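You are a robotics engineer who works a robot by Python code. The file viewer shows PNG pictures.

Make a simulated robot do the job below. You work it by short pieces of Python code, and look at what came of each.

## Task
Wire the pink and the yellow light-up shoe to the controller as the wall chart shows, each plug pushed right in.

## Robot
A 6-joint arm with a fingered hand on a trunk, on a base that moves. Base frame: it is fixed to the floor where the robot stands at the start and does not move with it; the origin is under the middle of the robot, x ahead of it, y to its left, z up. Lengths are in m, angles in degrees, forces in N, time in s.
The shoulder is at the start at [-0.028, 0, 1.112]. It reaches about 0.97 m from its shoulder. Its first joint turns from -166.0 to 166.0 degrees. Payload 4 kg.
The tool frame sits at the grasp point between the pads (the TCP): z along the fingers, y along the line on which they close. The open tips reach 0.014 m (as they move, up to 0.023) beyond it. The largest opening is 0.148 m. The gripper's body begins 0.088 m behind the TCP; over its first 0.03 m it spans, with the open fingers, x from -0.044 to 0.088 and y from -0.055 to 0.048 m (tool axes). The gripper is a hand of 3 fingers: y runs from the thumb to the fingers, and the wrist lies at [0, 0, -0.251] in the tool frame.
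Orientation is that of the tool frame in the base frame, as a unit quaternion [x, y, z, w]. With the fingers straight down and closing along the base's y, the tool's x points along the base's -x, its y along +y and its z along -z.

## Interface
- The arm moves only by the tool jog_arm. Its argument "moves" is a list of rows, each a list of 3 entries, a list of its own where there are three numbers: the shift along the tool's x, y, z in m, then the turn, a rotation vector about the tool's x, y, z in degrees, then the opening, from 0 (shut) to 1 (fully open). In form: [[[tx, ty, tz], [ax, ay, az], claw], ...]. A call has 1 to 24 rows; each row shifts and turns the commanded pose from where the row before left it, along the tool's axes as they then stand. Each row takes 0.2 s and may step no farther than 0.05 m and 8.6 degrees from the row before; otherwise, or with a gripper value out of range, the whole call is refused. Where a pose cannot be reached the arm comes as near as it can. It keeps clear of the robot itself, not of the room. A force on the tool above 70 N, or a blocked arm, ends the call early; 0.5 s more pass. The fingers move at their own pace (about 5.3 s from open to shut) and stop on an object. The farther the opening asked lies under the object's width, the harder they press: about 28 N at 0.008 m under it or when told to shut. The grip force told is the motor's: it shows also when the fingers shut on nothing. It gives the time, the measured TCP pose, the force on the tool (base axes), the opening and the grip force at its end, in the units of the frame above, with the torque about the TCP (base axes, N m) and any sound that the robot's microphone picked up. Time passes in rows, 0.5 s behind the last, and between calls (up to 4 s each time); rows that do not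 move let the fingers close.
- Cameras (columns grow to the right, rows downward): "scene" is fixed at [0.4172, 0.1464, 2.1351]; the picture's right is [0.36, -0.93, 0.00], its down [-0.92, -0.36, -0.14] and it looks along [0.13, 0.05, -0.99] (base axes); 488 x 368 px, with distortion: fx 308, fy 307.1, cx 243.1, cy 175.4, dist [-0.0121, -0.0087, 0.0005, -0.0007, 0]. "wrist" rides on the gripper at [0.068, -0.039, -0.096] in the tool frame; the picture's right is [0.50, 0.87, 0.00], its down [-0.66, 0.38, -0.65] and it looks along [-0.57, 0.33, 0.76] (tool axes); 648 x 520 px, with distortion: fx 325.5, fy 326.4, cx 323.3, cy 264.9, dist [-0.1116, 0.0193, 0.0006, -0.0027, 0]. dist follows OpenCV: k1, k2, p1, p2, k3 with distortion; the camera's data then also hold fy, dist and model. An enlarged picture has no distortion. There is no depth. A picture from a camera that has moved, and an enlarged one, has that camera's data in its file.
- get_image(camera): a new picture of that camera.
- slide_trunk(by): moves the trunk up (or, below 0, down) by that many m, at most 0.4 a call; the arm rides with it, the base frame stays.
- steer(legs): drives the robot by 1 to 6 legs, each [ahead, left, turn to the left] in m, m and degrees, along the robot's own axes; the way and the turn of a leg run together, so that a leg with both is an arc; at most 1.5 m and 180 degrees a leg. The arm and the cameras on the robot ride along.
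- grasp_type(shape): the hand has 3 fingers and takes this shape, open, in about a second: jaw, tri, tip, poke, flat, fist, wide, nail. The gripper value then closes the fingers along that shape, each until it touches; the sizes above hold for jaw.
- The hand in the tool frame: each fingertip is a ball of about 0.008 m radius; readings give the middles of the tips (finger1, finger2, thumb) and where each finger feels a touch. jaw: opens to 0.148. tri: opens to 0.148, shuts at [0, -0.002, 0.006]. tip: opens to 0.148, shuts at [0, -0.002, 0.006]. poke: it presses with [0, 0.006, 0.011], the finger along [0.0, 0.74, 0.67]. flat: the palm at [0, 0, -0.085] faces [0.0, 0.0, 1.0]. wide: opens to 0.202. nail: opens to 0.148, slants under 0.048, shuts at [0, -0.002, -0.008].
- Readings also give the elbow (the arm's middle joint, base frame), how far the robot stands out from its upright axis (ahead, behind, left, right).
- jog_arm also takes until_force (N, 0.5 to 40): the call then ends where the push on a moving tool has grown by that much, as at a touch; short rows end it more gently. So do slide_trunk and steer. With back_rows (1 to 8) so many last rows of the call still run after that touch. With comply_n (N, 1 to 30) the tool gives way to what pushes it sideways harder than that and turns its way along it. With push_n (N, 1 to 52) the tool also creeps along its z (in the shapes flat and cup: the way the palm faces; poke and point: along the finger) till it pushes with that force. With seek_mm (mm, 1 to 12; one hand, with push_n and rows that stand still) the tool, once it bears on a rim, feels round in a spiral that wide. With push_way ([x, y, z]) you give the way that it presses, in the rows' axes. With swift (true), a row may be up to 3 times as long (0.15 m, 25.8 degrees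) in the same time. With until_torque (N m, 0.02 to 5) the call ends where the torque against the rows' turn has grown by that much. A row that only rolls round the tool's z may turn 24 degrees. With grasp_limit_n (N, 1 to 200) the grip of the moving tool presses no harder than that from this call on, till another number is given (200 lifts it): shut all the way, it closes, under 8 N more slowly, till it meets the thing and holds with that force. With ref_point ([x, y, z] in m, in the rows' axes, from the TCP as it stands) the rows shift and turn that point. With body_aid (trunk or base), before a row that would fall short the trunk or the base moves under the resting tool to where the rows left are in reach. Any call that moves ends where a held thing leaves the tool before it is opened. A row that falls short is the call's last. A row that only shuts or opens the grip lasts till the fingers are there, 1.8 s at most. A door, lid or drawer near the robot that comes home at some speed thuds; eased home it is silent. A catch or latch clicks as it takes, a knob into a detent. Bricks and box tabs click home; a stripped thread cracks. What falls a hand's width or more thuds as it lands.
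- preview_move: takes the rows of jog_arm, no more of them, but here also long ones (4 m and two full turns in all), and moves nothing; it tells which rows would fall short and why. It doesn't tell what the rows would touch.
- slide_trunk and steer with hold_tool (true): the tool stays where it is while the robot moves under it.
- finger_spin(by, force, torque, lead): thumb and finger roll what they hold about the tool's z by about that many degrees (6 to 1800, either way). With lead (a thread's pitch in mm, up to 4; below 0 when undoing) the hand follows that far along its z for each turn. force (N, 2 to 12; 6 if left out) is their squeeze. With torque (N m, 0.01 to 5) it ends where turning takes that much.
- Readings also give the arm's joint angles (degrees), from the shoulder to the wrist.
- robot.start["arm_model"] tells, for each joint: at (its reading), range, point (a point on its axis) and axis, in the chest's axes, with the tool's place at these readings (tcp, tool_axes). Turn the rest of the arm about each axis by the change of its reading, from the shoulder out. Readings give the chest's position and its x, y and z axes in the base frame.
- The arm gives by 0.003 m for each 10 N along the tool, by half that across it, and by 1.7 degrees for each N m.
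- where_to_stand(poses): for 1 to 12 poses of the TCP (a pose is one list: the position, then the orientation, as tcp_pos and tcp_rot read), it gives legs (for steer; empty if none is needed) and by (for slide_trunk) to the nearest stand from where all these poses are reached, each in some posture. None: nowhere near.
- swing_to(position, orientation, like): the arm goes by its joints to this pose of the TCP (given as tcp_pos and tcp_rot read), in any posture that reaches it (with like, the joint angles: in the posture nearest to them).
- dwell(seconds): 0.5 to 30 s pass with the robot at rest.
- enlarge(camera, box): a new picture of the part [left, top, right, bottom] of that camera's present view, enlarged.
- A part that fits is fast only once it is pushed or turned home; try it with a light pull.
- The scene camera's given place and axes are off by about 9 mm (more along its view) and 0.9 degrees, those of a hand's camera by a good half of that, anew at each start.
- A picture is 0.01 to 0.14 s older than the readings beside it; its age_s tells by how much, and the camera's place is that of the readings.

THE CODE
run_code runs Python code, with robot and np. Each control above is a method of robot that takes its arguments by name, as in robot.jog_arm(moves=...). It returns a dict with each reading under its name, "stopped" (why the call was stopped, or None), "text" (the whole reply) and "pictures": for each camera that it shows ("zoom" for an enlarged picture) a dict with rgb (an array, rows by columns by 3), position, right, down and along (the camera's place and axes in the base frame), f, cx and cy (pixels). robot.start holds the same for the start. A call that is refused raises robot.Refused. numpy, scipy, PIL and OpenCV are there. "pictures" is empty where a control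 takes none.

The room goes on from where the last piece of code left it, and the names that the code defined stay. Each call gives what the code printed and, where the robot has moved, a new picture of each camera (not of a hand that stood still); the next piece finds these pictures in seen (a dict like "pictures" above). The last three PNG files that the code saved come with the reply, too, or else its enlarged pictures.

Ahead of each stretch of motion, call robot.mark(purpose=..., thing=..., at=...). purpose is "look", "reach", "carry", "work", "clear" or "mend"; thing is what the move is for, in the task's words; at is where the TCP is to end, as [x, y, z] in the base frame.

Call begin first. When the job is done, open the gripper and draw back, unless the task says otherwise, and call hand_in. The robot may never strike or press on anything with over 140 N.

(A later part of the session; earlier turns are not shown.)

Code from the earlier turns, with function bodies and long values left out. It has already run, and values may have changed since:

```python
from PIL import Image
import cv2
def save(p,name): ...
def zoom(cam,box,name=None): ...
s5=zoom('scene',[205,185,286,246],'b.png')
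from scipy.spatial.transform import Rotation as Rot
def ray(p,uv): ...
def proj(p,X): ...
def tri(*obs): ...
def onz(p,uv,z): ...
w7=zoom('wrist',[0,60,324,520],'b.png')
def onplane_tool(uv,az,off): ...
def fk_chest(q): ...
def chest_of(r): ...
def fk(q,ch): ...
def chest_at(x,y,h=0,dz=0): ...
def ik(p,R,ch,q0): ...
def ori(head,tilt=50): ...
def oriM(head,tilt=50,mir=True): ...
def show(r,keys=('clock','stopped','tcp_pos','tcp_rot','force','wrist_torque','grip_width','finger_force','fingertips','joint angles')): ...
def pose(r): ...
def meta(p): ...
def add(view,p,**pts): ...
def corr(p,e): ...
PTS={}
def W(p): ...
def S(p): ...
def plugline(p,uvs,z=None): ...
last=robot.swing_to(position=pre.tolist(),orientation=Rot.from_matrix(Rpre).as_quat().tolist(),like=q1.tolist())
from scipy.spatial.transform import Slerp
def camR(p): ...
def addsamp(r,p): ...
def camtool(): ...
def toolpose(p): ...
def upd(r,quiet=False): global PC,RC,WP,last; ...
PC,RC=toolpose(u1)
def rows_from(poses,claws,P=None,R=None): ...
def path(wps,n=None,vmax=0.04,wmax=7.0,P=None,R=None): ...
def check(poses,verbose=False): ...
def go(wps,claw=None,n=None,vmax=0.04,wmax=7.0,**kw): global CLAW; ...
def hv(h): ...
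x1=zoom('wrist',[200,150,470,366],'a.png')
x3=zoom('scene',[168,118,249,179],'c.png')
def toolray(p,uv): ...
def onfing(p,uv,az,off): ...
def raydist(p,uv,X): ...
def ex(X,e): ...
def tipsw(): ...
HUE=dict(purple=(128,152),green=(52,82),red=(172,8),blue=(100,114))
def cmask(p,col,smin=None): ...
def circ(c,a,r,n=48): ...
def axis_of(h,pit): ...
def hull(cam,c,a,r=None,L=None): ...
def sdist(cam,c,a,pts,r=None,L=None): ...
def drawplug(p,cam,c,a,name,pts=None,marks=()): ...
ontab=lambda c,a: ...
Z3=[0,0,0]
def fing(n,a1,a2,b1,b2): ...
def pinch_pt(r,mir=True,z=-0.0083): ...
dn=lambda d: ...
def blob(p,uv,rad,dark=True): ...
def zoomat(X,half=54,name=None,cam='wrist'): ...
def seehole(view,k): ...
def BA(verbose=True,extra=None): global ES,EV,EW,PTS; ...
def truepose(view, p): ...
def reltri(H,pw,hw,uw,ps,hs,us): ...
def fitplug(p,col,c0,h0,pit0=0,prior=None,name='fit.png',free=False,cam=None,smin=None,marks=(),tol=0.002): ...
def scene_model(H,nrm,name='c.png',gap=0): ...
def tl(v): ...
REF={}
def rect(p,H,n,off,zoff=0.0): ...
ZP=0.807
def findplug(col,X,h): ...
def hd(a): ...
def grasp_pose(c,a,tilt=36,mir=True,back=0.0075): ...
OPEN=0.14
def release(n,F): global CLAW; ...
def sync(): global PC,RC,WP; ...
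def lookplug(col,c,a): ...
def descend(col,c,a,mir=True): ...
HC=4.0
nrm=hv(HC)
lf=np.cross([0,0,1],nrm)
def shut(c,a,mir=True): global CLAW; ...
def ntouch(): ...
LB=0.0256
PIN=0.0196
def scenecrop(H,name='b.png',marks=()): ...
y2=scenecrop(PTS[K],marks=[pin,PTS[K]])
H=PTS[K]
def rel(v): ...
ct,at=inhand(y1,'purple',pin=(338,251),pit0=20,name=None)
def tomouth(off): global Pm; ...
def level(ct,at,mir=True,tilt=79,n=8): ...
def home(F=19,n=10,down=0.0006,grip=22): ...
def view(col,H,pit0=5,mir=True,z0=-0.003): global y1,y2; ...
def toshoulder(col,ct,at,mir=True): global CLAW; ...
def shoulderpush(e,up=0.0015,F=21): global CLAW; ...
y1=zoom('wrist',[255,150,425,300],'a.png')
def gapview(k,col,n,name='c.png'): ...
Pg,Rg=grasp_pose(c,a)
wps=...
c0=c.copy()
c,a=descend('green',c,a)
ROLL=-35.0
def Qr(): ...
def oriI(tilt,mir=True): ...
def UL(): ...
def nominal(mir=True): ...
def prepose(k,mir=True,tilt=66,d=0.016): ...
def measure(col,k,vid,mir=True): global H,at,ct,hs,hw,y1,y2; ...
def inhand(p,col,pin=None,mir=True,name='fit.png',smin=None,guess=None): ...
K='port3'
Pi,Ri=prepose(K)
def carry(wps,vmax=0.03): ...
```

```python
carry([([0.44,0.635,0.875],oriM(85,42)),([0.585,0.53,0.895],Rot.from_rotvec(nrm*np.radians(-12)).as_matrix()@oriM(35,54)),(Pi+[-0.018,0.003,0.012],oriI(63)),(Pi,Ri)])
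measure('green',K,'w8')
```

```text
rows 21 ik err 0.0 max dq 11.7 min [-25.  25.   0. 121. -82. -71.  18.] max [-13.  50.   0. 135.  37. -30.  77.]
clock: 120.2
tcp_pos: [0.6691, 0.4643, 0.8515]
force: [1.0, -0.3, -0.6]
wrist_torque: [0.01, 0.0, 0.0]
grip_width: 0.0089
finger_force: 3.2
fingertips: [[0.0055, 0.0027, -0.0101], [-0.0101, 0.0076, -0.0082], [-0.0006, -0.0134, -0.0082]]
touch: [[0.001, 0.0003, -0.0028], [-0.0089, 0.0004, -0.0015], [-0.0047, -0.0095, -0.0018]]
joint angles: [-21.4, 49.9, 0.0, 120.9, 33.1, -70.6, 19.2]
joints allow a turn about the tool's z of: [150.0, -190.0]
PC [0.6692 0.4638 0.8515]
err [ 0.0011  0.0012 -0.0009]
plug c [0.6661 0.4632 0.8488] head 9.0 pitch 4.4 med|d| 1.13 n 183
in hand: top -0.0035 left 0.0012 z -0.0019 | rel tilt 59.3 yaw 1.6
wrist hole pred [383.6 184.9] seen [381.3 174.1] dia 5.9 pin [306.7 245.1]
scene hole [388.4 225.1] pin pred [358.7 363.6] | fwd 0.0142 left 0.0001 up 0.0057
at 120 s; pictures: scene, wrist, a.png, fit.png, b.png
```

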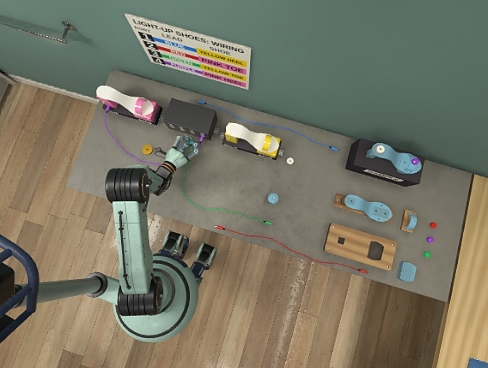

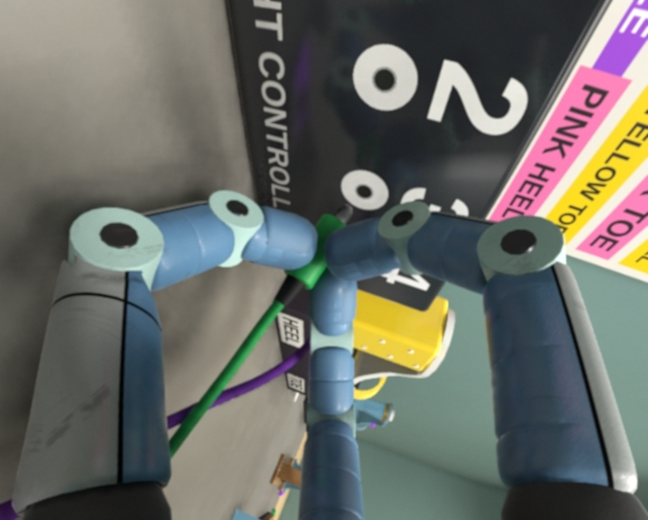

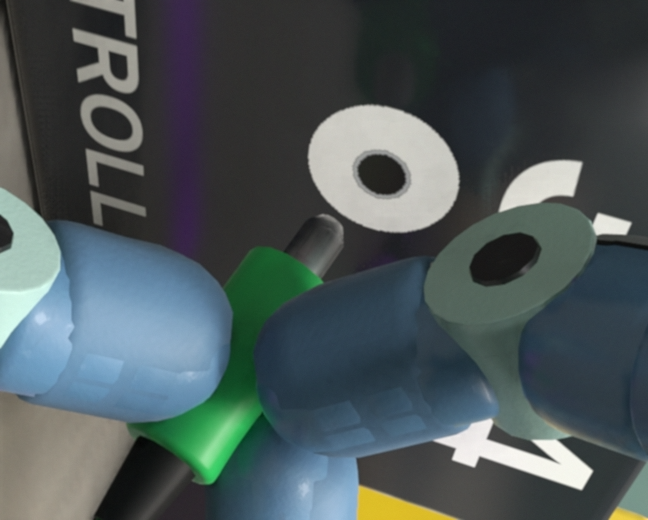

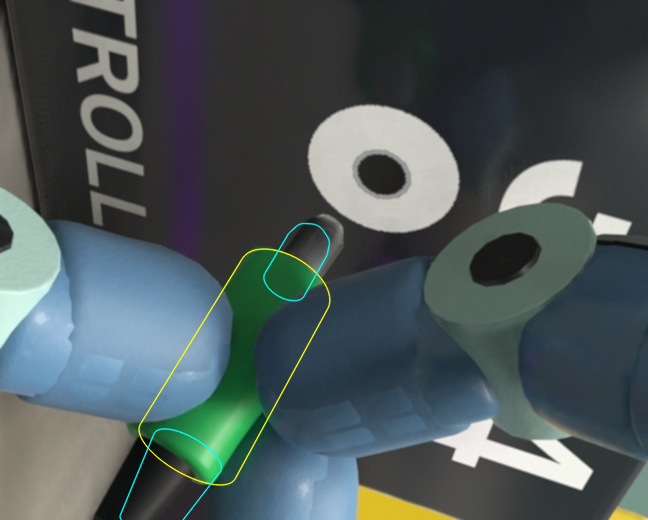

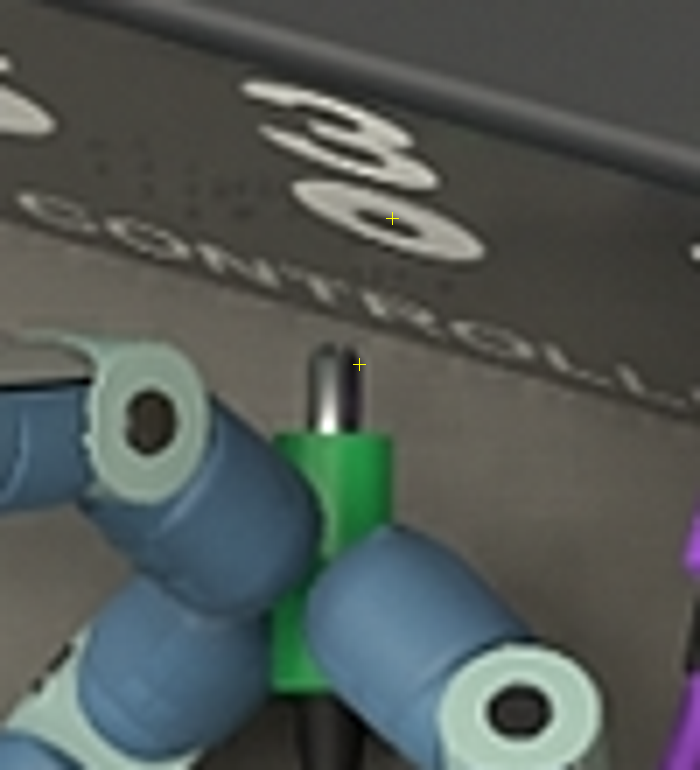

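```python
def cmask(p,col,smin=None):
    h=cv2.cvtColor(np.ascontiguousarray(p['rgb']),cv2.COLOR_RGB2HSV);a,b=HUE[col]
    hm=((h[...,0]>=a)&(h[...,0]<=b)) if a<b else ((h[...,0]>=a)|(h[...,0]<=b))
    return (hm&(h[...,1]>(smin or dict(blue=165,purple=75,green=85,red=110)[col]))&(h[...,2]>(55 if col=='purple' else 28))).astype(np.uint8)
def offset(col,uw,us,mir=True):
    global ct,at
    ct,at=inhand(y1,col,pin=uw,mir=mir)
    pin=PC+RC@(ct+at*PIN)
    o,d=ray(W(y1),hw);Hl=o+d*((H-o)@d);o1=Hl-pin;print('wrist only',rel(o1))
    if us is None: return o1
    pin2,res=reltri(H,y1,hw,uw,y2,hs,us);o2=H-pin2;print('stereo',res,rel(o2))
    assert np.linalg.norm(o1-o2)<0.003
    return 0.35*o1+0.65*o2
def view(col,mir=True):
    global y1,y2,ct,at
    sync();y1=zoom('wrist',[255,165,425,315] if mir else [230,165,400,315]);y2=scenecrop(H)
    ct,at=inhand(y1,col,mir=mir,guess=(ct,at));cw=PC+RC@ct;aw=RC@at;U,L=UL()
    print('body front to face %.4f | nose up %.1f nose left %.1f'%((H-cw-aw*LB/2)@nrm,np.degrees(np.arcsin(aw@U)),np.degrees(np.arcsin(aw@L))))
off=offset('green',(322,237),(335,368))
robot.mark(purpose='work',thing='green plug into port 3',at=(PC+off+0.008*nrm+UL()[0]*0.008).tolist())
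tomouth(off);view('green')
```

```text
plug c [0.6659 0.4629 0.8489] head 20.7 pitch 8.8 med|d| 1.23 n 185
in hand: top -0.0037 left 0.0009 z -0.0020 | rel tilt 48.9 yaw 8.4
wrist only fwd 0.0160 left -0.0025 up 0.0035
stereo [0.0, 0.0] fwd 0.0151 left -0.0014 up 0.0032
rows 10 ik err 0.0 max dq 0.4 min [-21.  49.   0. 118.  33. -70.  18.] max [-20.  50.   0. 121.  33. -68.  19.]
clock: 122.8
tcp_pos: [0.6841, 0.4635, 0.8542]
force: [-0.3, 0.4, 0.1]
wrist_torque: [0.0, 0.0, 0.01]
grip_width: 0.0084
finger_force: 4.4
fingertips: [[0.0055, 0.0027, -0.0101], [-0.0116, 0.007, -0.0068], [-0.0006, -0.0134, -0.0082]]
touch: [[0.0006, -0.0002, -0.0035], [-0.0086, 0.0004, -0.0022], [-0.0046, -0.009, -0.0011]]
joint angles: [-20.5, 49.7, 0.0, 118.6, 32.7, -68.4, 17.9]
joints allow a turn about the tool's z of: [150.0, -190.0]
stopped in row 10: the force on the tool changed by as much as was asked; the commanded pose now lies on the row's line, as far along as the tool got
PC [0.6846 0.4637 0.8543]
err [-0.0031  0.0003 -0.0005] [-0.0652  0.0566 -0.0089]
depth of pin centre -0.0001051418114208738
plug c [0.6807 0.4623 0.8507] head 16.9 pitch 9.8 med|d| 0.52 n 201
in hand: top -0.0049 left 0.0012 z -0.0021 | rel tilt 50.3 yaw 4.8
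body front to face 0.0068 | nose up 15.4 nose left 4.7
at 123 s; pictures: scene, wrist, b.png, fit.png
```

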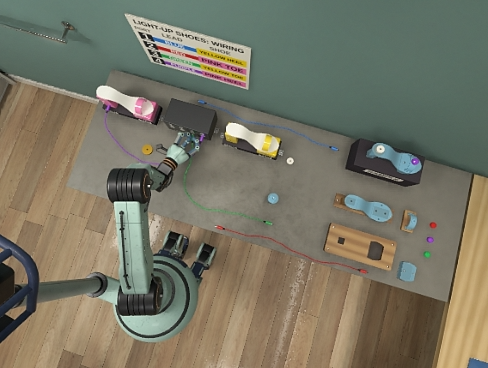

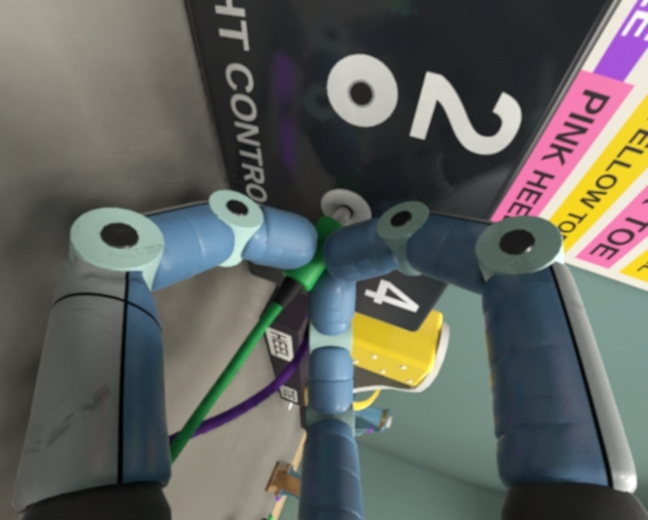

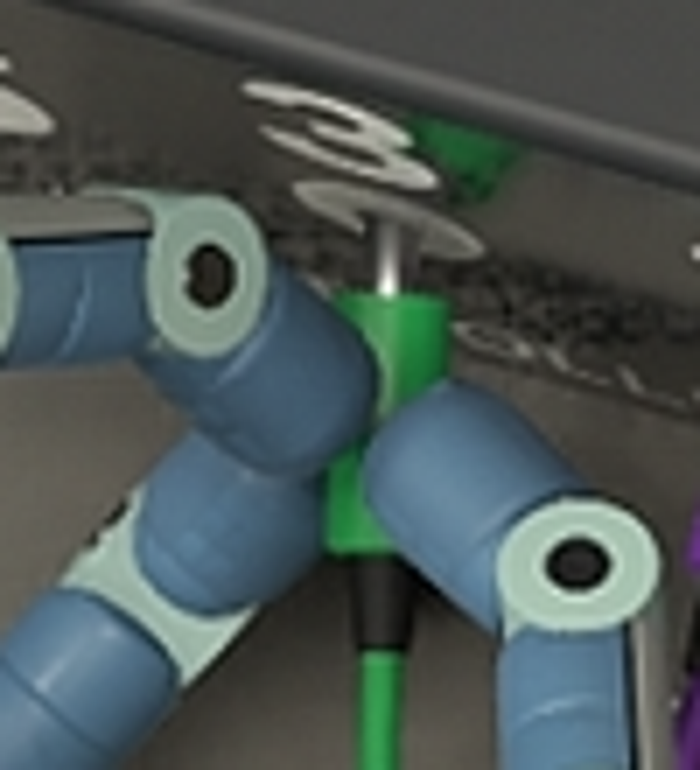

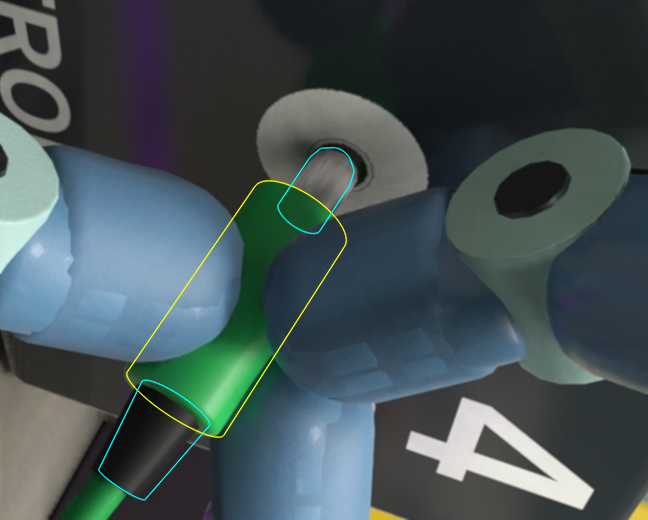

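```python
def level(mir=True,tilt=69,n=7):
    U,L=UL();aw=RC@at;pu=np.degrees(np.arcsin(aw@U));pl=np.degrees(np.arcsin(aw@L))
    Pe=PC+U*(0.00046*pu+0.0008)+L*0.00036*np.clip(pl-0.7,-7,7)
    Re=Rot.from_rotvec(-U*np.radians(0.5*np.clip(pl-0.7,-7,7))).as_matrix()@oriI(tilt,mir)
    sl=Slerp([0,1],Rot.from_matrix([RC,Re]))
    poses=[(PC+(Pe-PC)*min(1,k/(n-1)),sl(k/n).as_matrix()) for k in range(1,n+1)]
    print('shift',rel(Pe-PC));assert check(poses)
    upd(robot.jog_arm(moves=rows_from(poses,[0]*n),push_n=3.5,push_way=(poses[n//2][1].T@nrm).tolist()))
level();view('green')
```

```text
shift fwd -0.0000 left 0.0057 up 0.0056
rows 7 ik err 0.0 max dq 0.8 min [-21.  50.   0. 118.  33. -73.  18.] max [-21.  51.   0. 119.  33. -69.  19.]
clock: 124.6
tcp_pos: [0.6842, 0.4695, 0.8616]
force: [-3.7, -1.2, -1.2]
wrist_torque: [0.01, 0.04, -0.02]
grip_width: 0.0082
finger_force: 7.2
fingertips: [[0.0035, 0.0027, -0.0105], [-0.0112, 0.0067, -0.0077], [-0.0006, -0.0134, -0.0082]]
touch: [[-0.0014, -0.0003, -0.0043], [-0.0091, 0.0009, -0.0018], [-0.0054, -0.0087, -0.0021]]
joint angles: [-21.3, 51.3, 0.0, 118.1, 32.7, -73.2, 18.9]
joints allow a turn about the tool's z of: [150.0, -190.0]
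PC [0.6841 0.4695 0.8608]
plug c [0.678  0.4688 0.8567] head 1.4 pitch -1.8 med|d| 0.51 n 211
in hand: top -0.0055 left 0.0019 z -0.0044 | rel tilt 71.8 yaw 1.0
body front to face 0.0085 | nose up -3.0 nose left -1.1
at 125 s; pictures: scene, wrist, b.png, fit.png
```

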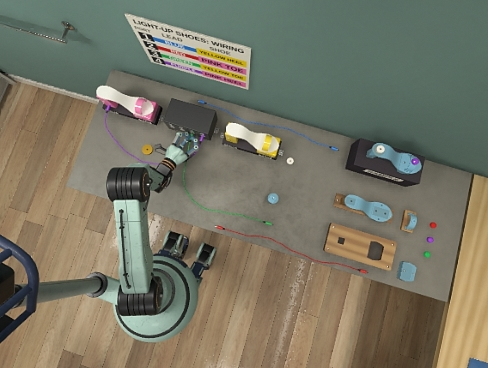

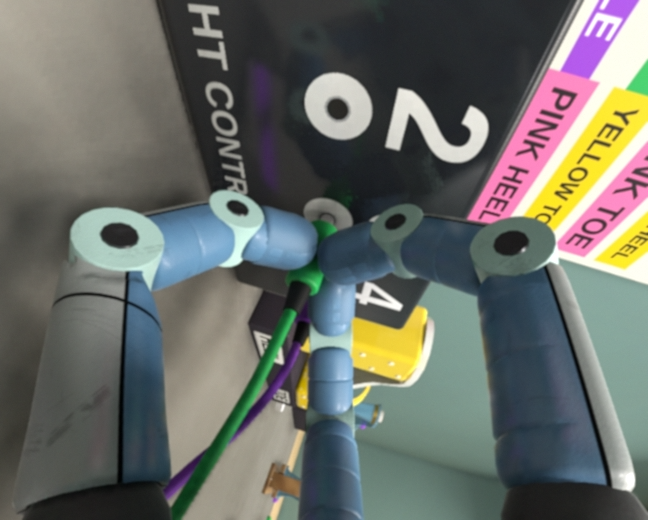

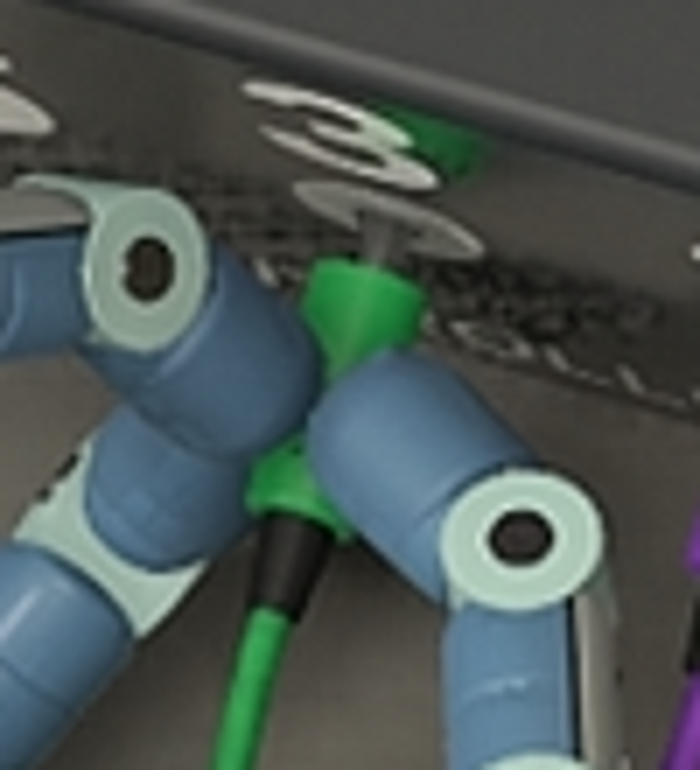

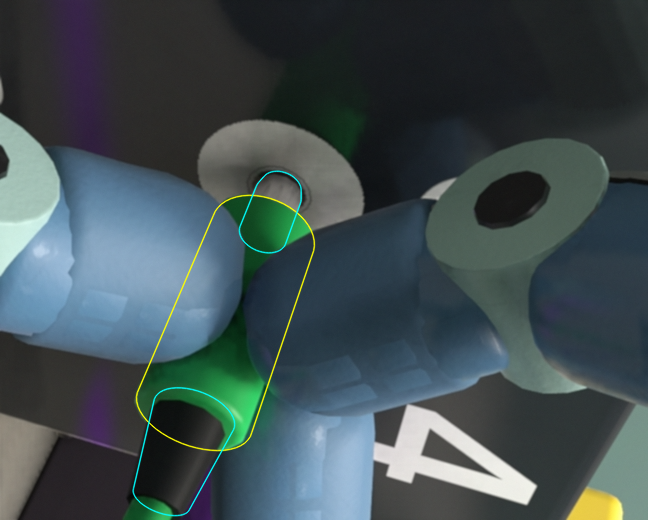

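```python
def home(F=14.5,n=10,grip=19):
    Pb=PC.copy()
    upd(robot.jog_arm(moves=[[Z3,Z3,0.0]]*n,push_n=F,push_way=tl(nrm),grasp_limit_n=grip));print('moved',rel(PC-Pb))
home();view('green');_=gapview(K,'green',nrm)
```

```text
clock: 127.1
tcp_pos: [0.6979, 0.4722, 0.8627]
force: [-9.3, 2.9, 2.3]
mean force: [-6.54, 1.57, -0.01]
wrist_torque: [-0.05, -0.12, 0.1]
grip_width: 0.0016
finger_force: 5.3
fingertips: [[-0.0003, -0.0003, -0.0121], [-0.0082, 0.0072, -0.0056], [0.0005, -0.0127, -0.0066]]
touch: [[0.0222, 0.0122, -0.0064], -, -]
joint angles: [-20.9, 51.5, 0.0, 115.8, 32.3, -71.7, 17.9]
joints allow a turn about the tool's z of: [150.0, -190.0]
PC [0.6983 0.4724 0.8619]
moved fwd 0.0144 left 0.0018 up 0.0011
plug c [0.6746 0.476  0.857 ] head -226.5 pitch -347.2 med|d| 1.60 n 298
in hand: top -0.0092 left 0.0063 z -0.0218 | rel tilt -66.6 yaw 27.7
body front to face 0.0322 | nose up 37.8 nose left 29.3
port3 front edge -1.4  rear edge -31.1  boot end -34.0 mm
at 127 s; pictures: scene, wrist, b.png, fit.png, c.png
```

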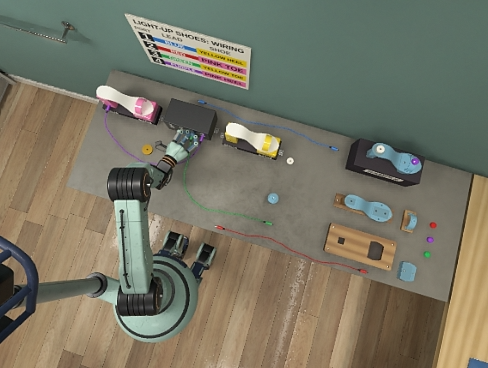

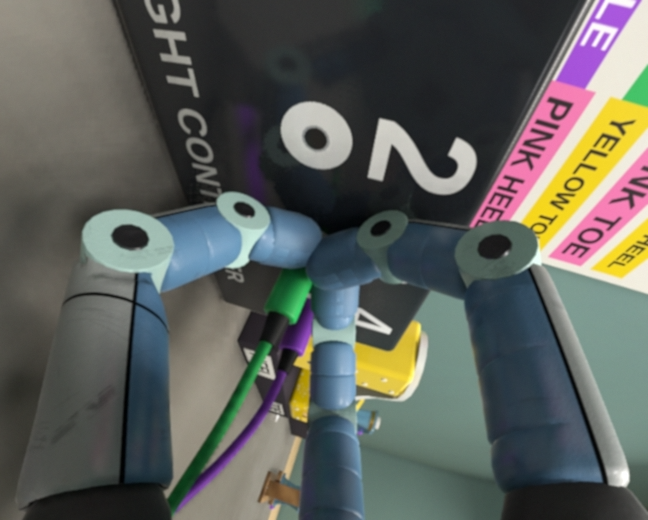

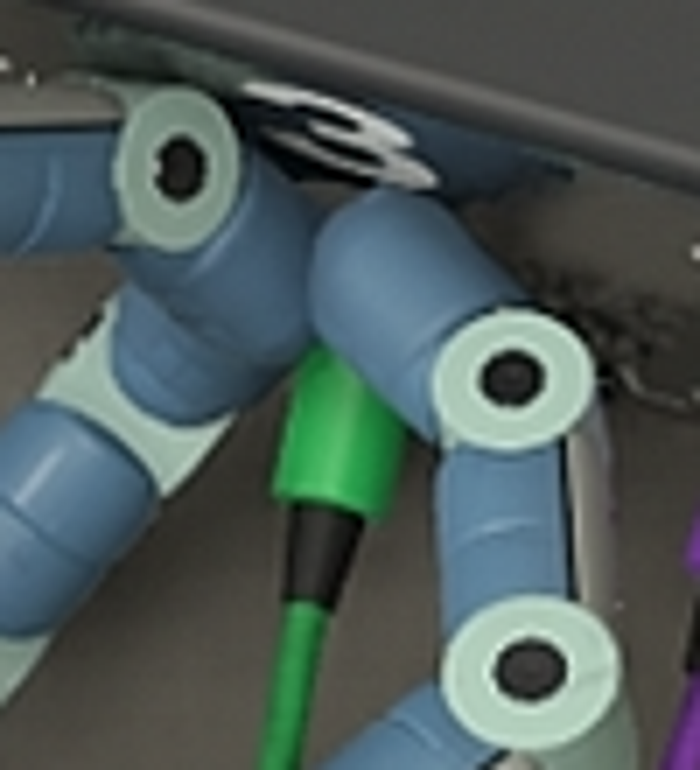

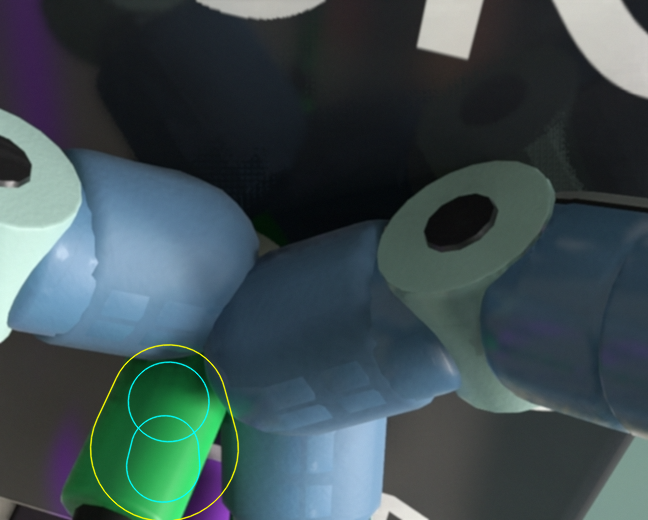

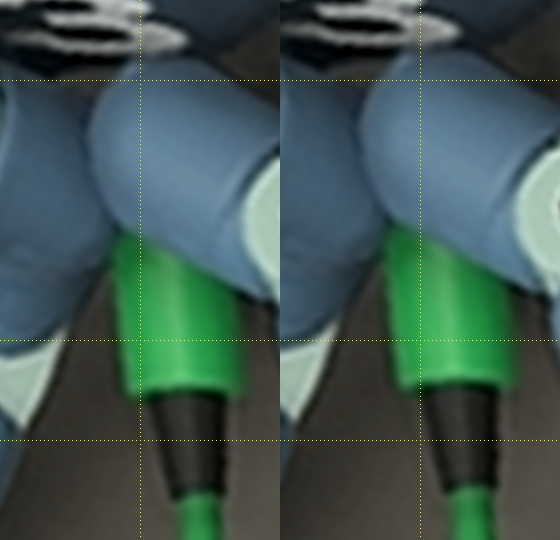

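```python
robot.mark(purpose='mend',thing='green plug in port 3',at=(H-nrm*0.034).tolist())
U,L=UL();CLAW=0.14
rows=[[tl(-nrm*0.003+U*0.0008),Z3,0.0],[tl(-nrm*0.004+U*0.0008),Z3,0.0],[tl(-nrm*0.004),Z3,CLAW],[tl(-nrm*0.004),Z3,CLAW],[tl(-nrm*0.004),Z3,CLAW],[tl(-nrm*0.004),Z3,CLAW],[tl(-nrm*0.004-U*0.002),Z3,CLAW],[tl(-nrm*0.003-U*0.003),Z3,CLAW]]
upd(robot.jog_arm(moves=rows));sync()
def fitsock(col,gap0=0.004,mir=True):
    p=zoom('wrist',[235,150,425,320] if mir else [225,150,415,320],'a.png');a0=hv(HC+3)*0.997+[0,0,0.07]
    def pr(c,a):
        X=c+a*((H-c)@nrm)/(a@nrm);return np.r_[(X-H)/0.001,(a-a0)/0.15]
    c,a=fitplug(p,col,H-a0*(LB/2+gap0),hd(a0),4,prior=pr,tol=0.003)
    print('gap %.4f'%((H-c-a*LB/2)@nrm),'plug - tcp',rel(c-PC));return c,a
cw,aw=fitsock('green',0.005);_=gapview(K,'green',nrm)
```

```text
clock: 129.0
tcp_pos: [0.6724, 0.4668, 0.8579]
force: [-0.3, -0.2, -0.4]
wrist_torque: [-0.01, -0.01, 0.05]
grip_width: 0.0209
finger_force: 0.2
fingertips: [[0.0155, 0.0087, -0.008], [-0.0162, 0.0098, -0.0076], [-0.0008, -0.0183, -0.0086]]
joint angles: [-21.6, 51.3, 0.0, 120.3, 32.6, -75.1, 20.2]
joints allow a turn about the tool's z of: [150.0, -190.0]
PC [0.6728 0.4662 0.8586]
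plug c [0.6817 0.4667 0.8554] head 4.2 pitch 0.8 med|d| 0.52 n 401
gap 0.0050 plug - tcp fwd 0.0089 left -0.0001 up -0.0032
port3 front edge -0.4  rear edge -31.3  boot end -33.6 mm
at 129 s; pictures: scene, wrist, a.png, fit.png, c.png
```

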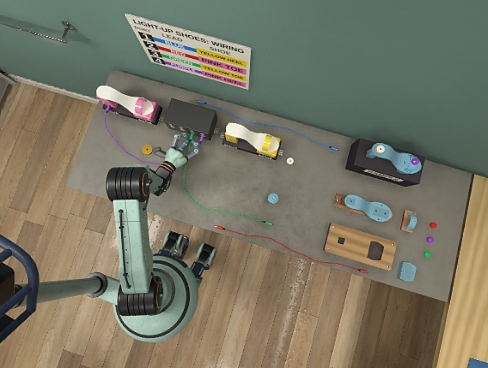

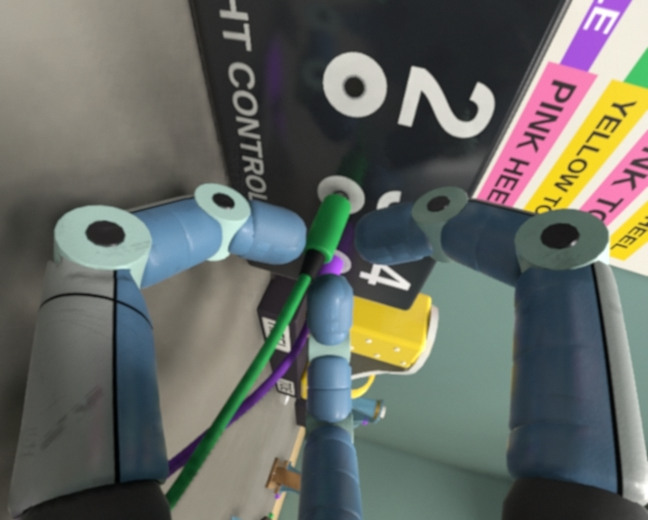

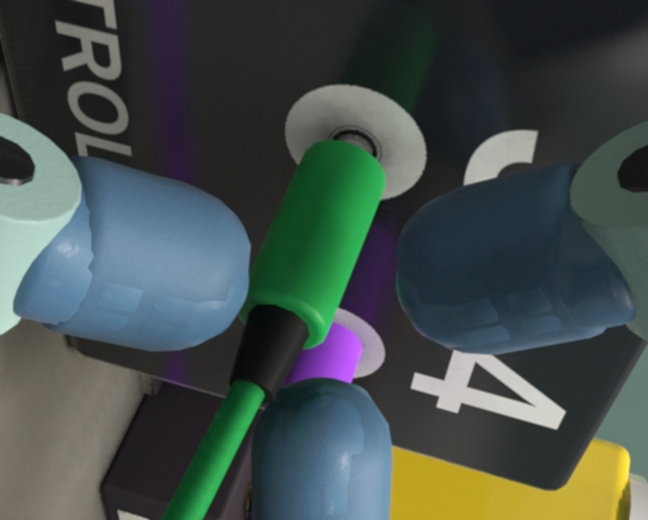

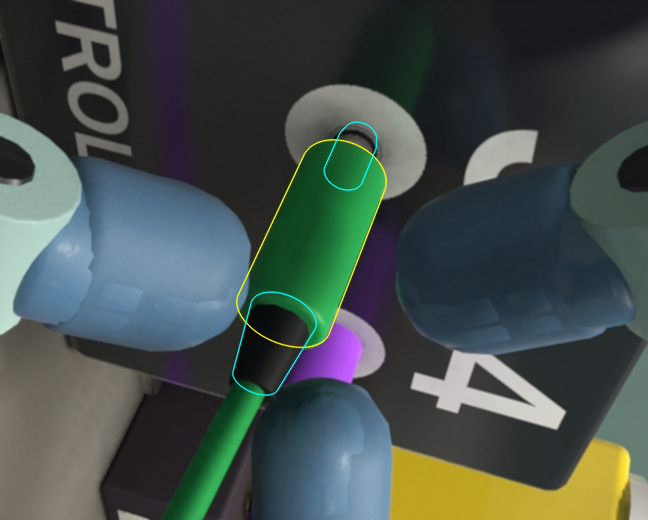

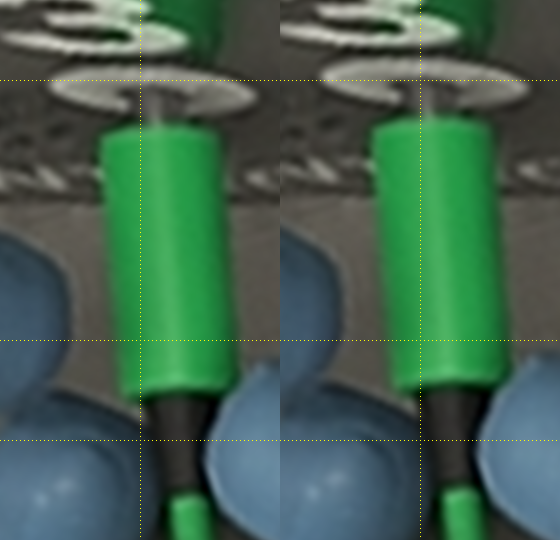

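```python
robot.mark(purpose='work',thing='green plug into port 3',at=(H-nrm*0.026).tolist())
Ps=H-nrm*(0.0046+0.026+0.0025)-lf*0.002+[0,0,-0.001]
CLAW=0.11
go([(Ps,oriI(85))],n=5,vmax=0.008,wmax=5)
sync();e=Ps-PC;print(rel(e))
def shoulderpush(e,shift,F=21,n=11):
    global CLAW
    CLAW=0.0;e=e-min(e@nrm,0.001)*nrm
    upd(robot.jog_arm(moves=[[tl(e),Z3,0.0],[Z3,Z3,0.0],[tl(shift*0.5),Z3,0.0]],grasp_limit_n=12),quiet=True);print(last['fingertips'],last.get('touch'),last['grip_width'],last.get('heard'))
    assert ntouch()>=2
    Pb=PC.copy()
    upd(robot.jog_arm(moves=[[tl(shift*0.5),Z3,0.0]]+[[Z3,Z3,0.0]]*(n-1),push_n=F,push_way=tl(nrm),grasp_limit_n=14));print('moved',rel(PC-Pb))
shoulderpush(e*0.5,lf*0.002+[0,0,0.0007])
y1=zoom('wrist',[255,150,425,300],'a.png');_=gapview(K,'green',nrm)
```

```text
rows 6 ik err 0.0 max dq 5.5 min [-21.  52.   0. 120.  14. -94.  21.] max [-15.  59.   0. 121.  31. -76.  25.]
clock: 130.6
tcp_pos: [0.6664, 0.4651, 0.8558]
force: [0.2, 2.0, 7.0]
wrist_torque: [0.23, 0.31, -0.08]
grip_width: 0.0151
finger_force: 0.0
fingertips: [[0.014, 0.0076, -0.008], [-0.0132, 0.0083, -0.0081], [-0.0002, -0.0152, -0.0087]]
touch: [-, -, [-0.004, -0.0639, -0.0405]]
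joint angles: [-15.3, 59.1, 0.0, 121.0, 14.4, -94.0, 25.2]
joints allow a turn about the tool's z of: [140.0, -190.0]
PC [0.666  0.465  0.8571]
err [-0.0006  0.0019  0.002 ] [0.3668 0.2021 0.1795]
fwd 0.0005 left -0.0019 up -0.0020
[[0.0067, 0.0042, -0.0085], [-0.0089, 0.0061, -0.0074], [0.0, -0.0103, -0.0083]] [[0.0013, 0.0005, -0.002], [-0.0041, 0.0006, -0.0058], [-0.0034, -0.0617, -0.0397]] 0.0026 None
clock: 134.0
tcp_pos: [0.6723, 0.4659, 0.8546]
force: [-21.0, -1.1, 1.4]
mean force: [-16.08, -0.55, 1.11]
wrist_torque: [-0.02, 0.05, -0.08]
grip_width: 0.0034
finger_force: 14.1
fingertips: [[0.0063, 0.0037, -0.0095], [-0.0077, 0.0053, -0.0076], [0.0004, -0.0085, -0.0084]]
touch: [[0.0019, 0.0021, -0.0017], [-0.0033, 0.0017, -0.003], [-0.0007, -0.0029, -0.0031]]
joint angles: [-15.2, 59.5, 0.0, 119.5, 14.4, -92.9, 24.4]
joints allow a turn about the tool's z of: [140.0, -190.0]
heard: snap
PC [0.6723 0.466  0.8537]
moved fwd 0.0075 left 0.0023 up -0.0007
port3 front edge 0.1  rear edge -26.0  boot end -40.3 mm
at 134 s; pictures: scene, wrist, a.png, c.png
```

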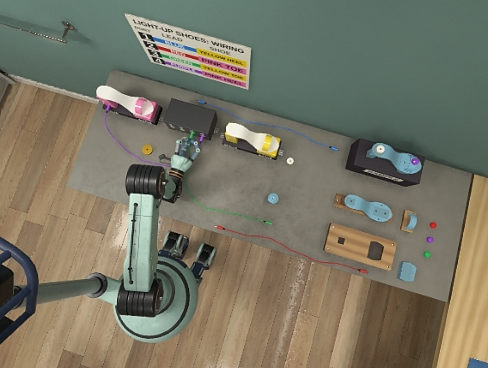

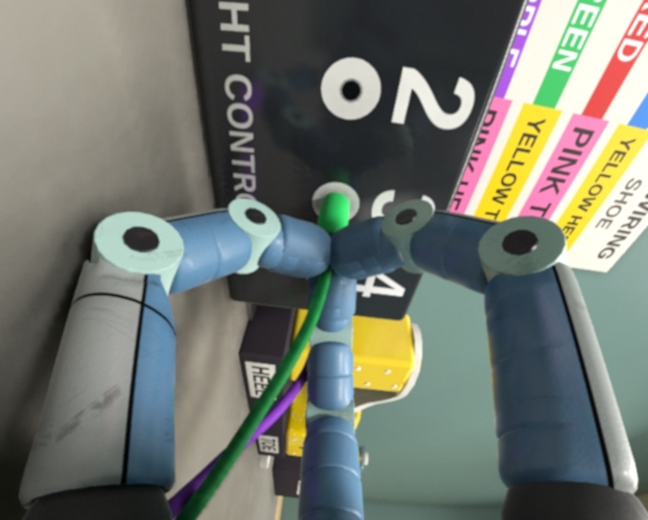

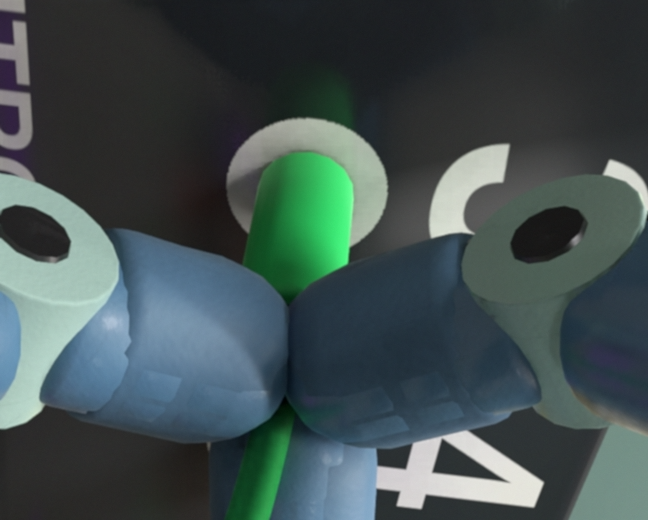

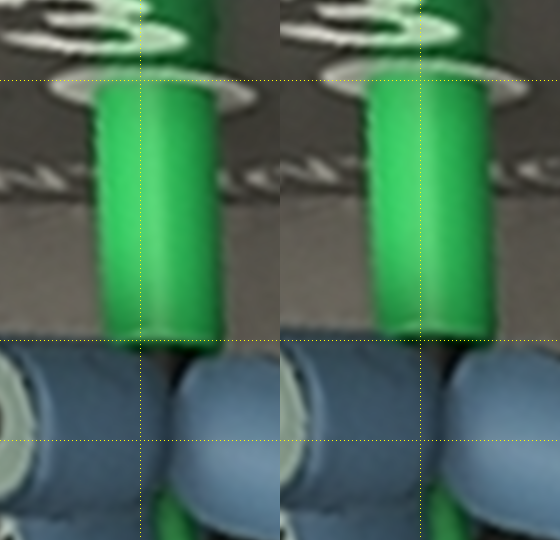

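```python
def release(mir=True):
    global CLAW
    F=np.array(last['force']);u=(F@nrm)*nrm/2000
    Re=Rot.from_rotvec(nrm*np.radians(ROLL*0.4)).as_matrix()@oriM(HC,75,mir);sl=Slerp([0,1],Rot.from_matrix([RC,Re]))
    poses=[(PC-nrm*d+[0,0,z],sl(s).as_matrix()) for d,z,s in[(0.0005,0,0.1),(0.003,0.001,0.35),(0.010,0.003,0.65),(0.022,0.009,1.0)]]
    CLAW=OPEN
    rows=[[tl(u*0.4),Z3,0.0]]*2+[[tl(u*0.2),Z3,OPEN]]+rows_from(poses,[OPEN]*4)
    upd(robot.jog_arm(moves=rows))
robot.mark(purpose='clear',thing='green plug in port 3',at=(PC-nrm*0.022+[0,0,0.009]).tolist())
release()
Image.fromarray(np.hstack([gapview('port3','green',nrm,None),gapview('port4','purple',nrm,None)])).save('c.png')
sync();p=zoom('wrist',[260,130,420,300],'a.png')
c,a=findplug('green',[0.455,0.025,ZP],-85)
Pg,Rg=grasp_pose(c,a)
wps=[(PC+[-0.010,-0.002,0.035],oriM(2,72)),([0.60,0.32,0.94],oriM(-40,60)),([0.47,0.14,0.91],oriM(-78,46)),(Pg+[0,0,0.022],Rg)]
ok=check(path(wps,vmax=0.045),True)
```

```text
clock: 136.0
tcp_pos: [0.648, 0.4658, 0.864]
force: [0.2, -0.2, 0.1]
wrist_torque: [-0.02, -0.02, 0.03]
grip_width: 0.0219
finger_force: 0.1
fingertips: [[0.0168, 0.0094, -0.0076], [-0.0167, 0.0101, -0.0079], [0.0004, -0.018, -0.008]]
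joint angles: [-16.7, 51.0, 0.0, 127.5, 16.7, -82.8, 45.5]
joints allow a turn about the tool's z of: [120.0, -210.0]
PC [0.6476 0.4652 0.8627]
port3 front edge 0.1  rear edge -26.3  boot end -36.3 mm
port4 front edge 0.0  rear edge -26.2  boot end -36.4 mm
plug c [0.4497 0.0249 0.807 ] head -86.3 pitch -0.1 med|d| 0.29 n 97
rows 20 ik err 0.0 max dq 8.9 min [-21.  23.   0. 123.  15. -82.  37.] max [ 28.  50.   0. 136.  85. -27.  58.]
[[-17.  50.   0. 128.  17. -82.  47.]
 [-17.  47.   0. 130.  16. -80.  50.]
 [-16.  43.   0. 132.  15. -76.  57.]
 [-18.  40.   0. 133.  22. -73.  58.]
 [-20.  37.   0. 133.  31. -69.  57.]
 [-21.  34.   0. 133.  39. -65.  56.]
 [-20.  32.   0. 133.  46. -62.  53.]
 [-19.  30.   0. 133.  52. -59.  50.]
 [-17.  28.   0. 132.  59. -56.  47.]
 [-15.  27.   0. 131.  66. -54.  44.]
 [-13.  26.   0. 131.  71. -52.  44.]
 [-10.  24.   0. 133.  75. -51.  44.]
 [ -6.  23.   0. 135.  78. -49.  44.]
 [ -1.  23.   0. 136.  81. -46.  44.]
 [  4.  23.   0. 135.  84. -44.  42.]
 [ 10.  24.   0. 133.  85. -40.  39.]
 [ 17.  27.   0. 131.  82. -35.  39.]
 [ 23.  31.   0. 127.  79. -31.  39.]
 [ 27.  35.   0. 124.  79. -28.  38.]
 [ 28.  36.   0. 123.  79. -27.  37.]]
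at 136 s; pictures: scene, wrist, c.png, a.png, b.png
```

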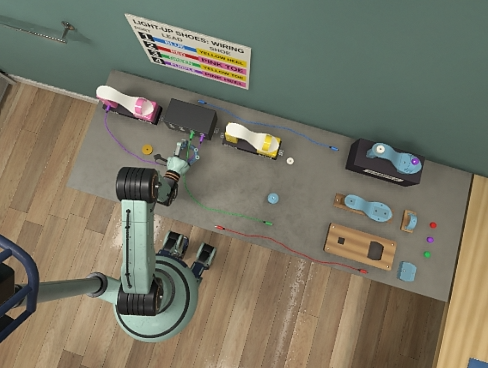

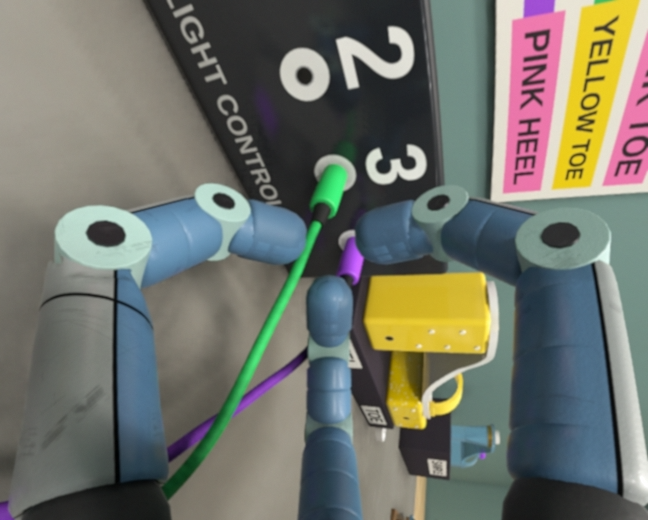

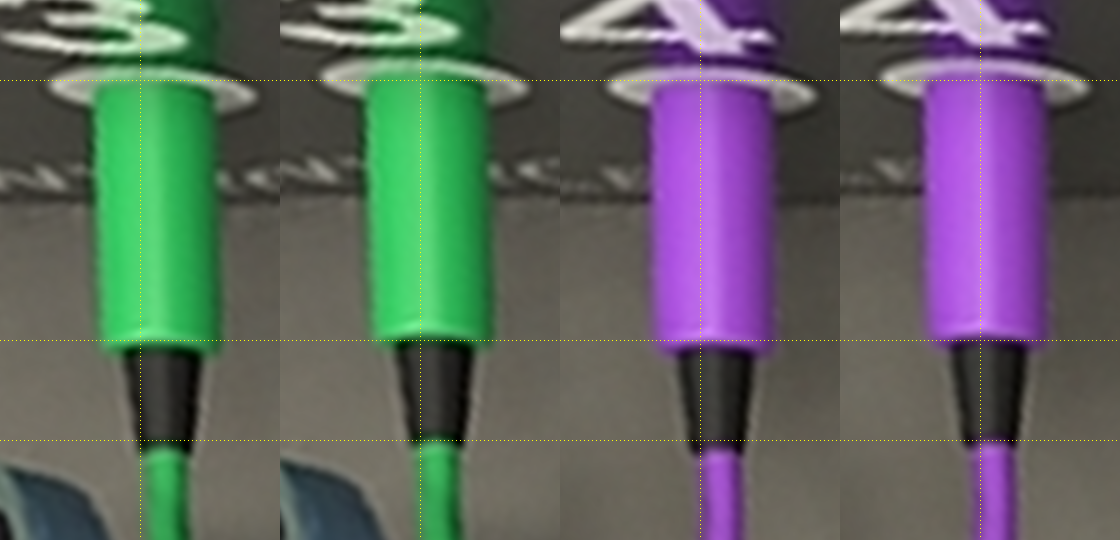

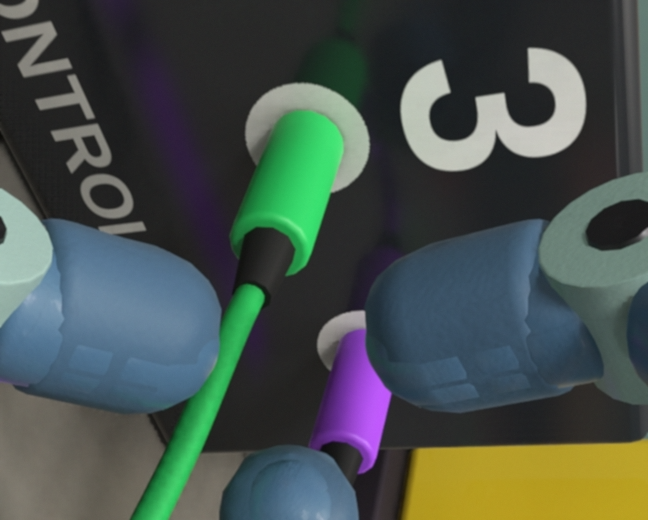

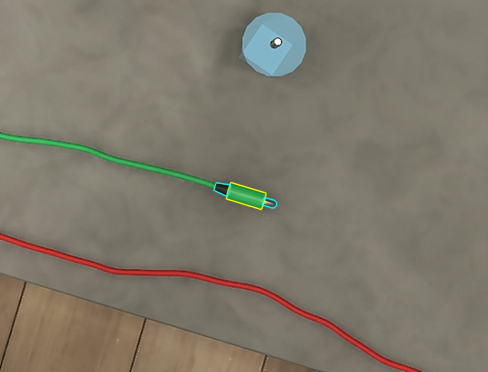

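```python
for z in (0.86,0.87,0.88,0.89):
    X=onz(S(s5),(409,82.5),z);r_=np.linalg.norm(onz(S(s5),(441,82.5),z)-X)
    U_=proj(W(w7),circ(X,np.array([0,0,1.]),r_));print(z,X,r_,U_.min(0).round(),U_.max(0).round())
im=Image.fromarray(w7['rgb']).crop((140,145,220,225)).resize((640,640),Image.BICUBIC);im.save('a.png')
camw=PC+RC@camtool()[0];p=zoomat(camw,40,'b.png',cam='scene');print(proj(S(p),camw),p['f']/np.linalg.norm(camw-p['position']))
print('cam at grasp',Pg+Rg@camtool()[0])
Image.fromarray(x3['rgb']).crop((110,210,230,320)).resize((720,660),Image.BICUBIC).save('c.png')
cx3=W(x1)['position'];print((proj(S(x3),cx3)-[110,210])*6,x3['f']/np.linalg.norm(cx3-x3['position'])*6)
```

```text
0.86 [0.5517 0.0458 0.86  ] 0.022243287504961254 [148. 178.] [186. 207.]
0.87 [0.5506 0.0465 0.87  ] 0.022070587404950416 [144. 182.] [183. 211.]
0.88 [0.5495 0.0472 0.88  ] 0.021897887304939603 [140. 186.] [179. 216.]
0.89 [0.5485 0.0479 0.89  ] 0.021725187204928713 [136. 191.] [176. 220.]
[247.3569 189.7669] 1442.8622481801365
cam at grasp [0.516  0.0503 0.9092]
[224.1944 329.2883] 8990.912295440463
at 136 s; pictures: a.png, b.png, c.png
```

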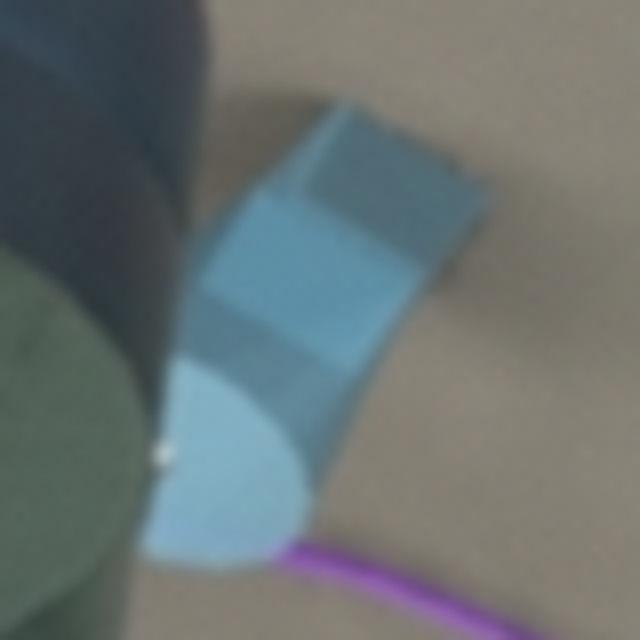

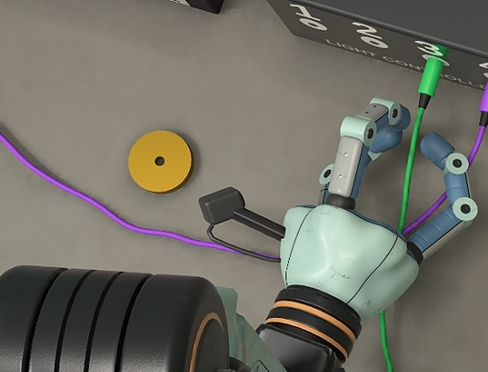

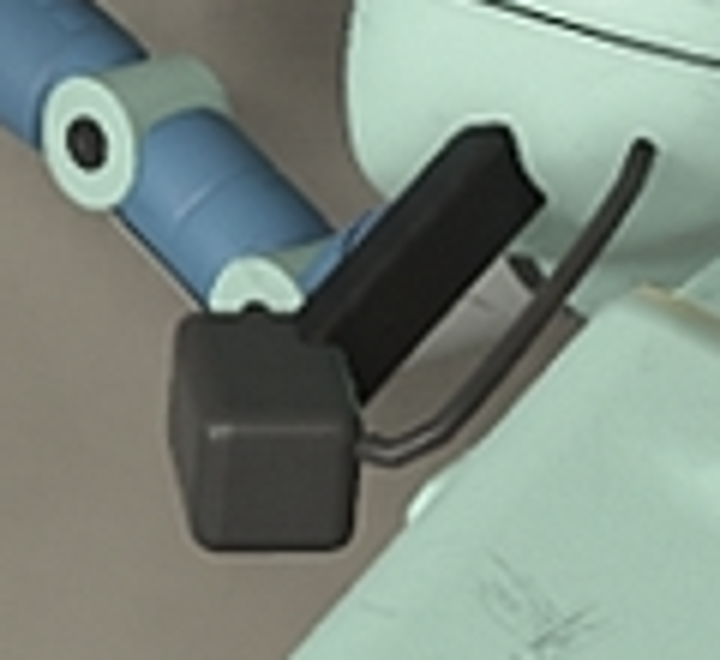

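```python
robot.mark(purpose='reach',thing='green lead, right plug',at=Pg.tolist())
wps=[(PC+[-0.010,-0.002,0.035],oriM(2,72)),([0.59,0.32,0.94],oriM(-45,58)),([0.452,0.13,0.91],oriM(-82,44)),(Pg+[-0.001,0,0.022],Rg)]
go(wps,vmax=0.045)
c0=c.copy();c,a=lookplug('green',c,a)
assert np.linalg.norm(c-c0)<0.01 and not last['stopped']
c,a=descend('green',c,a)
p=zoomat(np.array([0.5,0.05,0.86]),40,'b.png',cam='scene')
```

```text
rows 20 ik err 0.0 max dq 9.4 min [-22.  21.   0. 123.  15. -82.  37.] max [ 28.  50.   0. 137.  89. -27.  58.]
clock: 140.6
tcp_pos: [0.4474, 0.0194, 0.8333]
force: [-0.2, 0.1, -0.3]
wrist_torque: [0.01, -0.01, 0.0]
grip_width: 0.0207
finger_force: 0.1
fingertips: [[0.0168, 0.0094, -0.0076], [-0.0157, 0.0096, -0.0077], [0.0004, -0.018, -0.008]]
joint angles: [27.8, 35.5, 0.0, 123.1, 78.7, -27.6, 37.7]
joints allow a turn about the tool's z of: [130.0, -210.0]
PC [0.4475 0.0208 0.8318]
err [-0.0014 -0.0002  0.0013] [-0.4627  0.1751 -0.0188]
plug c [0.4498 0.0258 0.8071] head -86.5 pitch 0.2 med|d| 0.34 n 187
pinch rel plug: along -0.0069 left -0.0028 z 0.0258
rows 9 ik err 0.0 max dq 1.0 min [ 27.  36.   0. 121.  74. -28.  38.] max [ 28.  40.   0. 123.  79. -28.  43.]
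clock: 142.8
tcp_pos: [0.4506, 0.0209, 0.8093]
force: [0.5, 0.9, 1.1]
wrist_torque: [0.06, -0.01, 0.01]
grip_width: 0.0205
finger_force: 0.0
fingertips: [[0.0168, 0.0094, -0.0076], [-0.0144, 0.0084, -0.0085], [0.0004, -0.018, -0.008]]
touch: [-, [-0.0385, 0.0172, -0.0064], [-0.004, -0.0421, -0.007]]
joint angles: [27.7, 39.1, 0.0, 121.8, 74.4, -27.5, 42.7]
joints allow a turn about the tool's z of: [130.0, -210.0]
stopped in row 8: the force on the tool changed by as much as was asked; the commanded pose now lies on the row's line, as far along as the tool got
PC [0.4495 0.0209 0.8085]
err [-0.0006 -0.0011  0.006 ] [ 0.1934 -0.2277  0.2008]
plug c [0.4496 0.0256 0.8079] head -86.0 pitch -0.6 med|d| 0.35 n 437
pinch rel plug: along -0.0070 left 0.0002 z 0.0023
at 143 s; pictures: scene, wrist, fit.png, b.png
```

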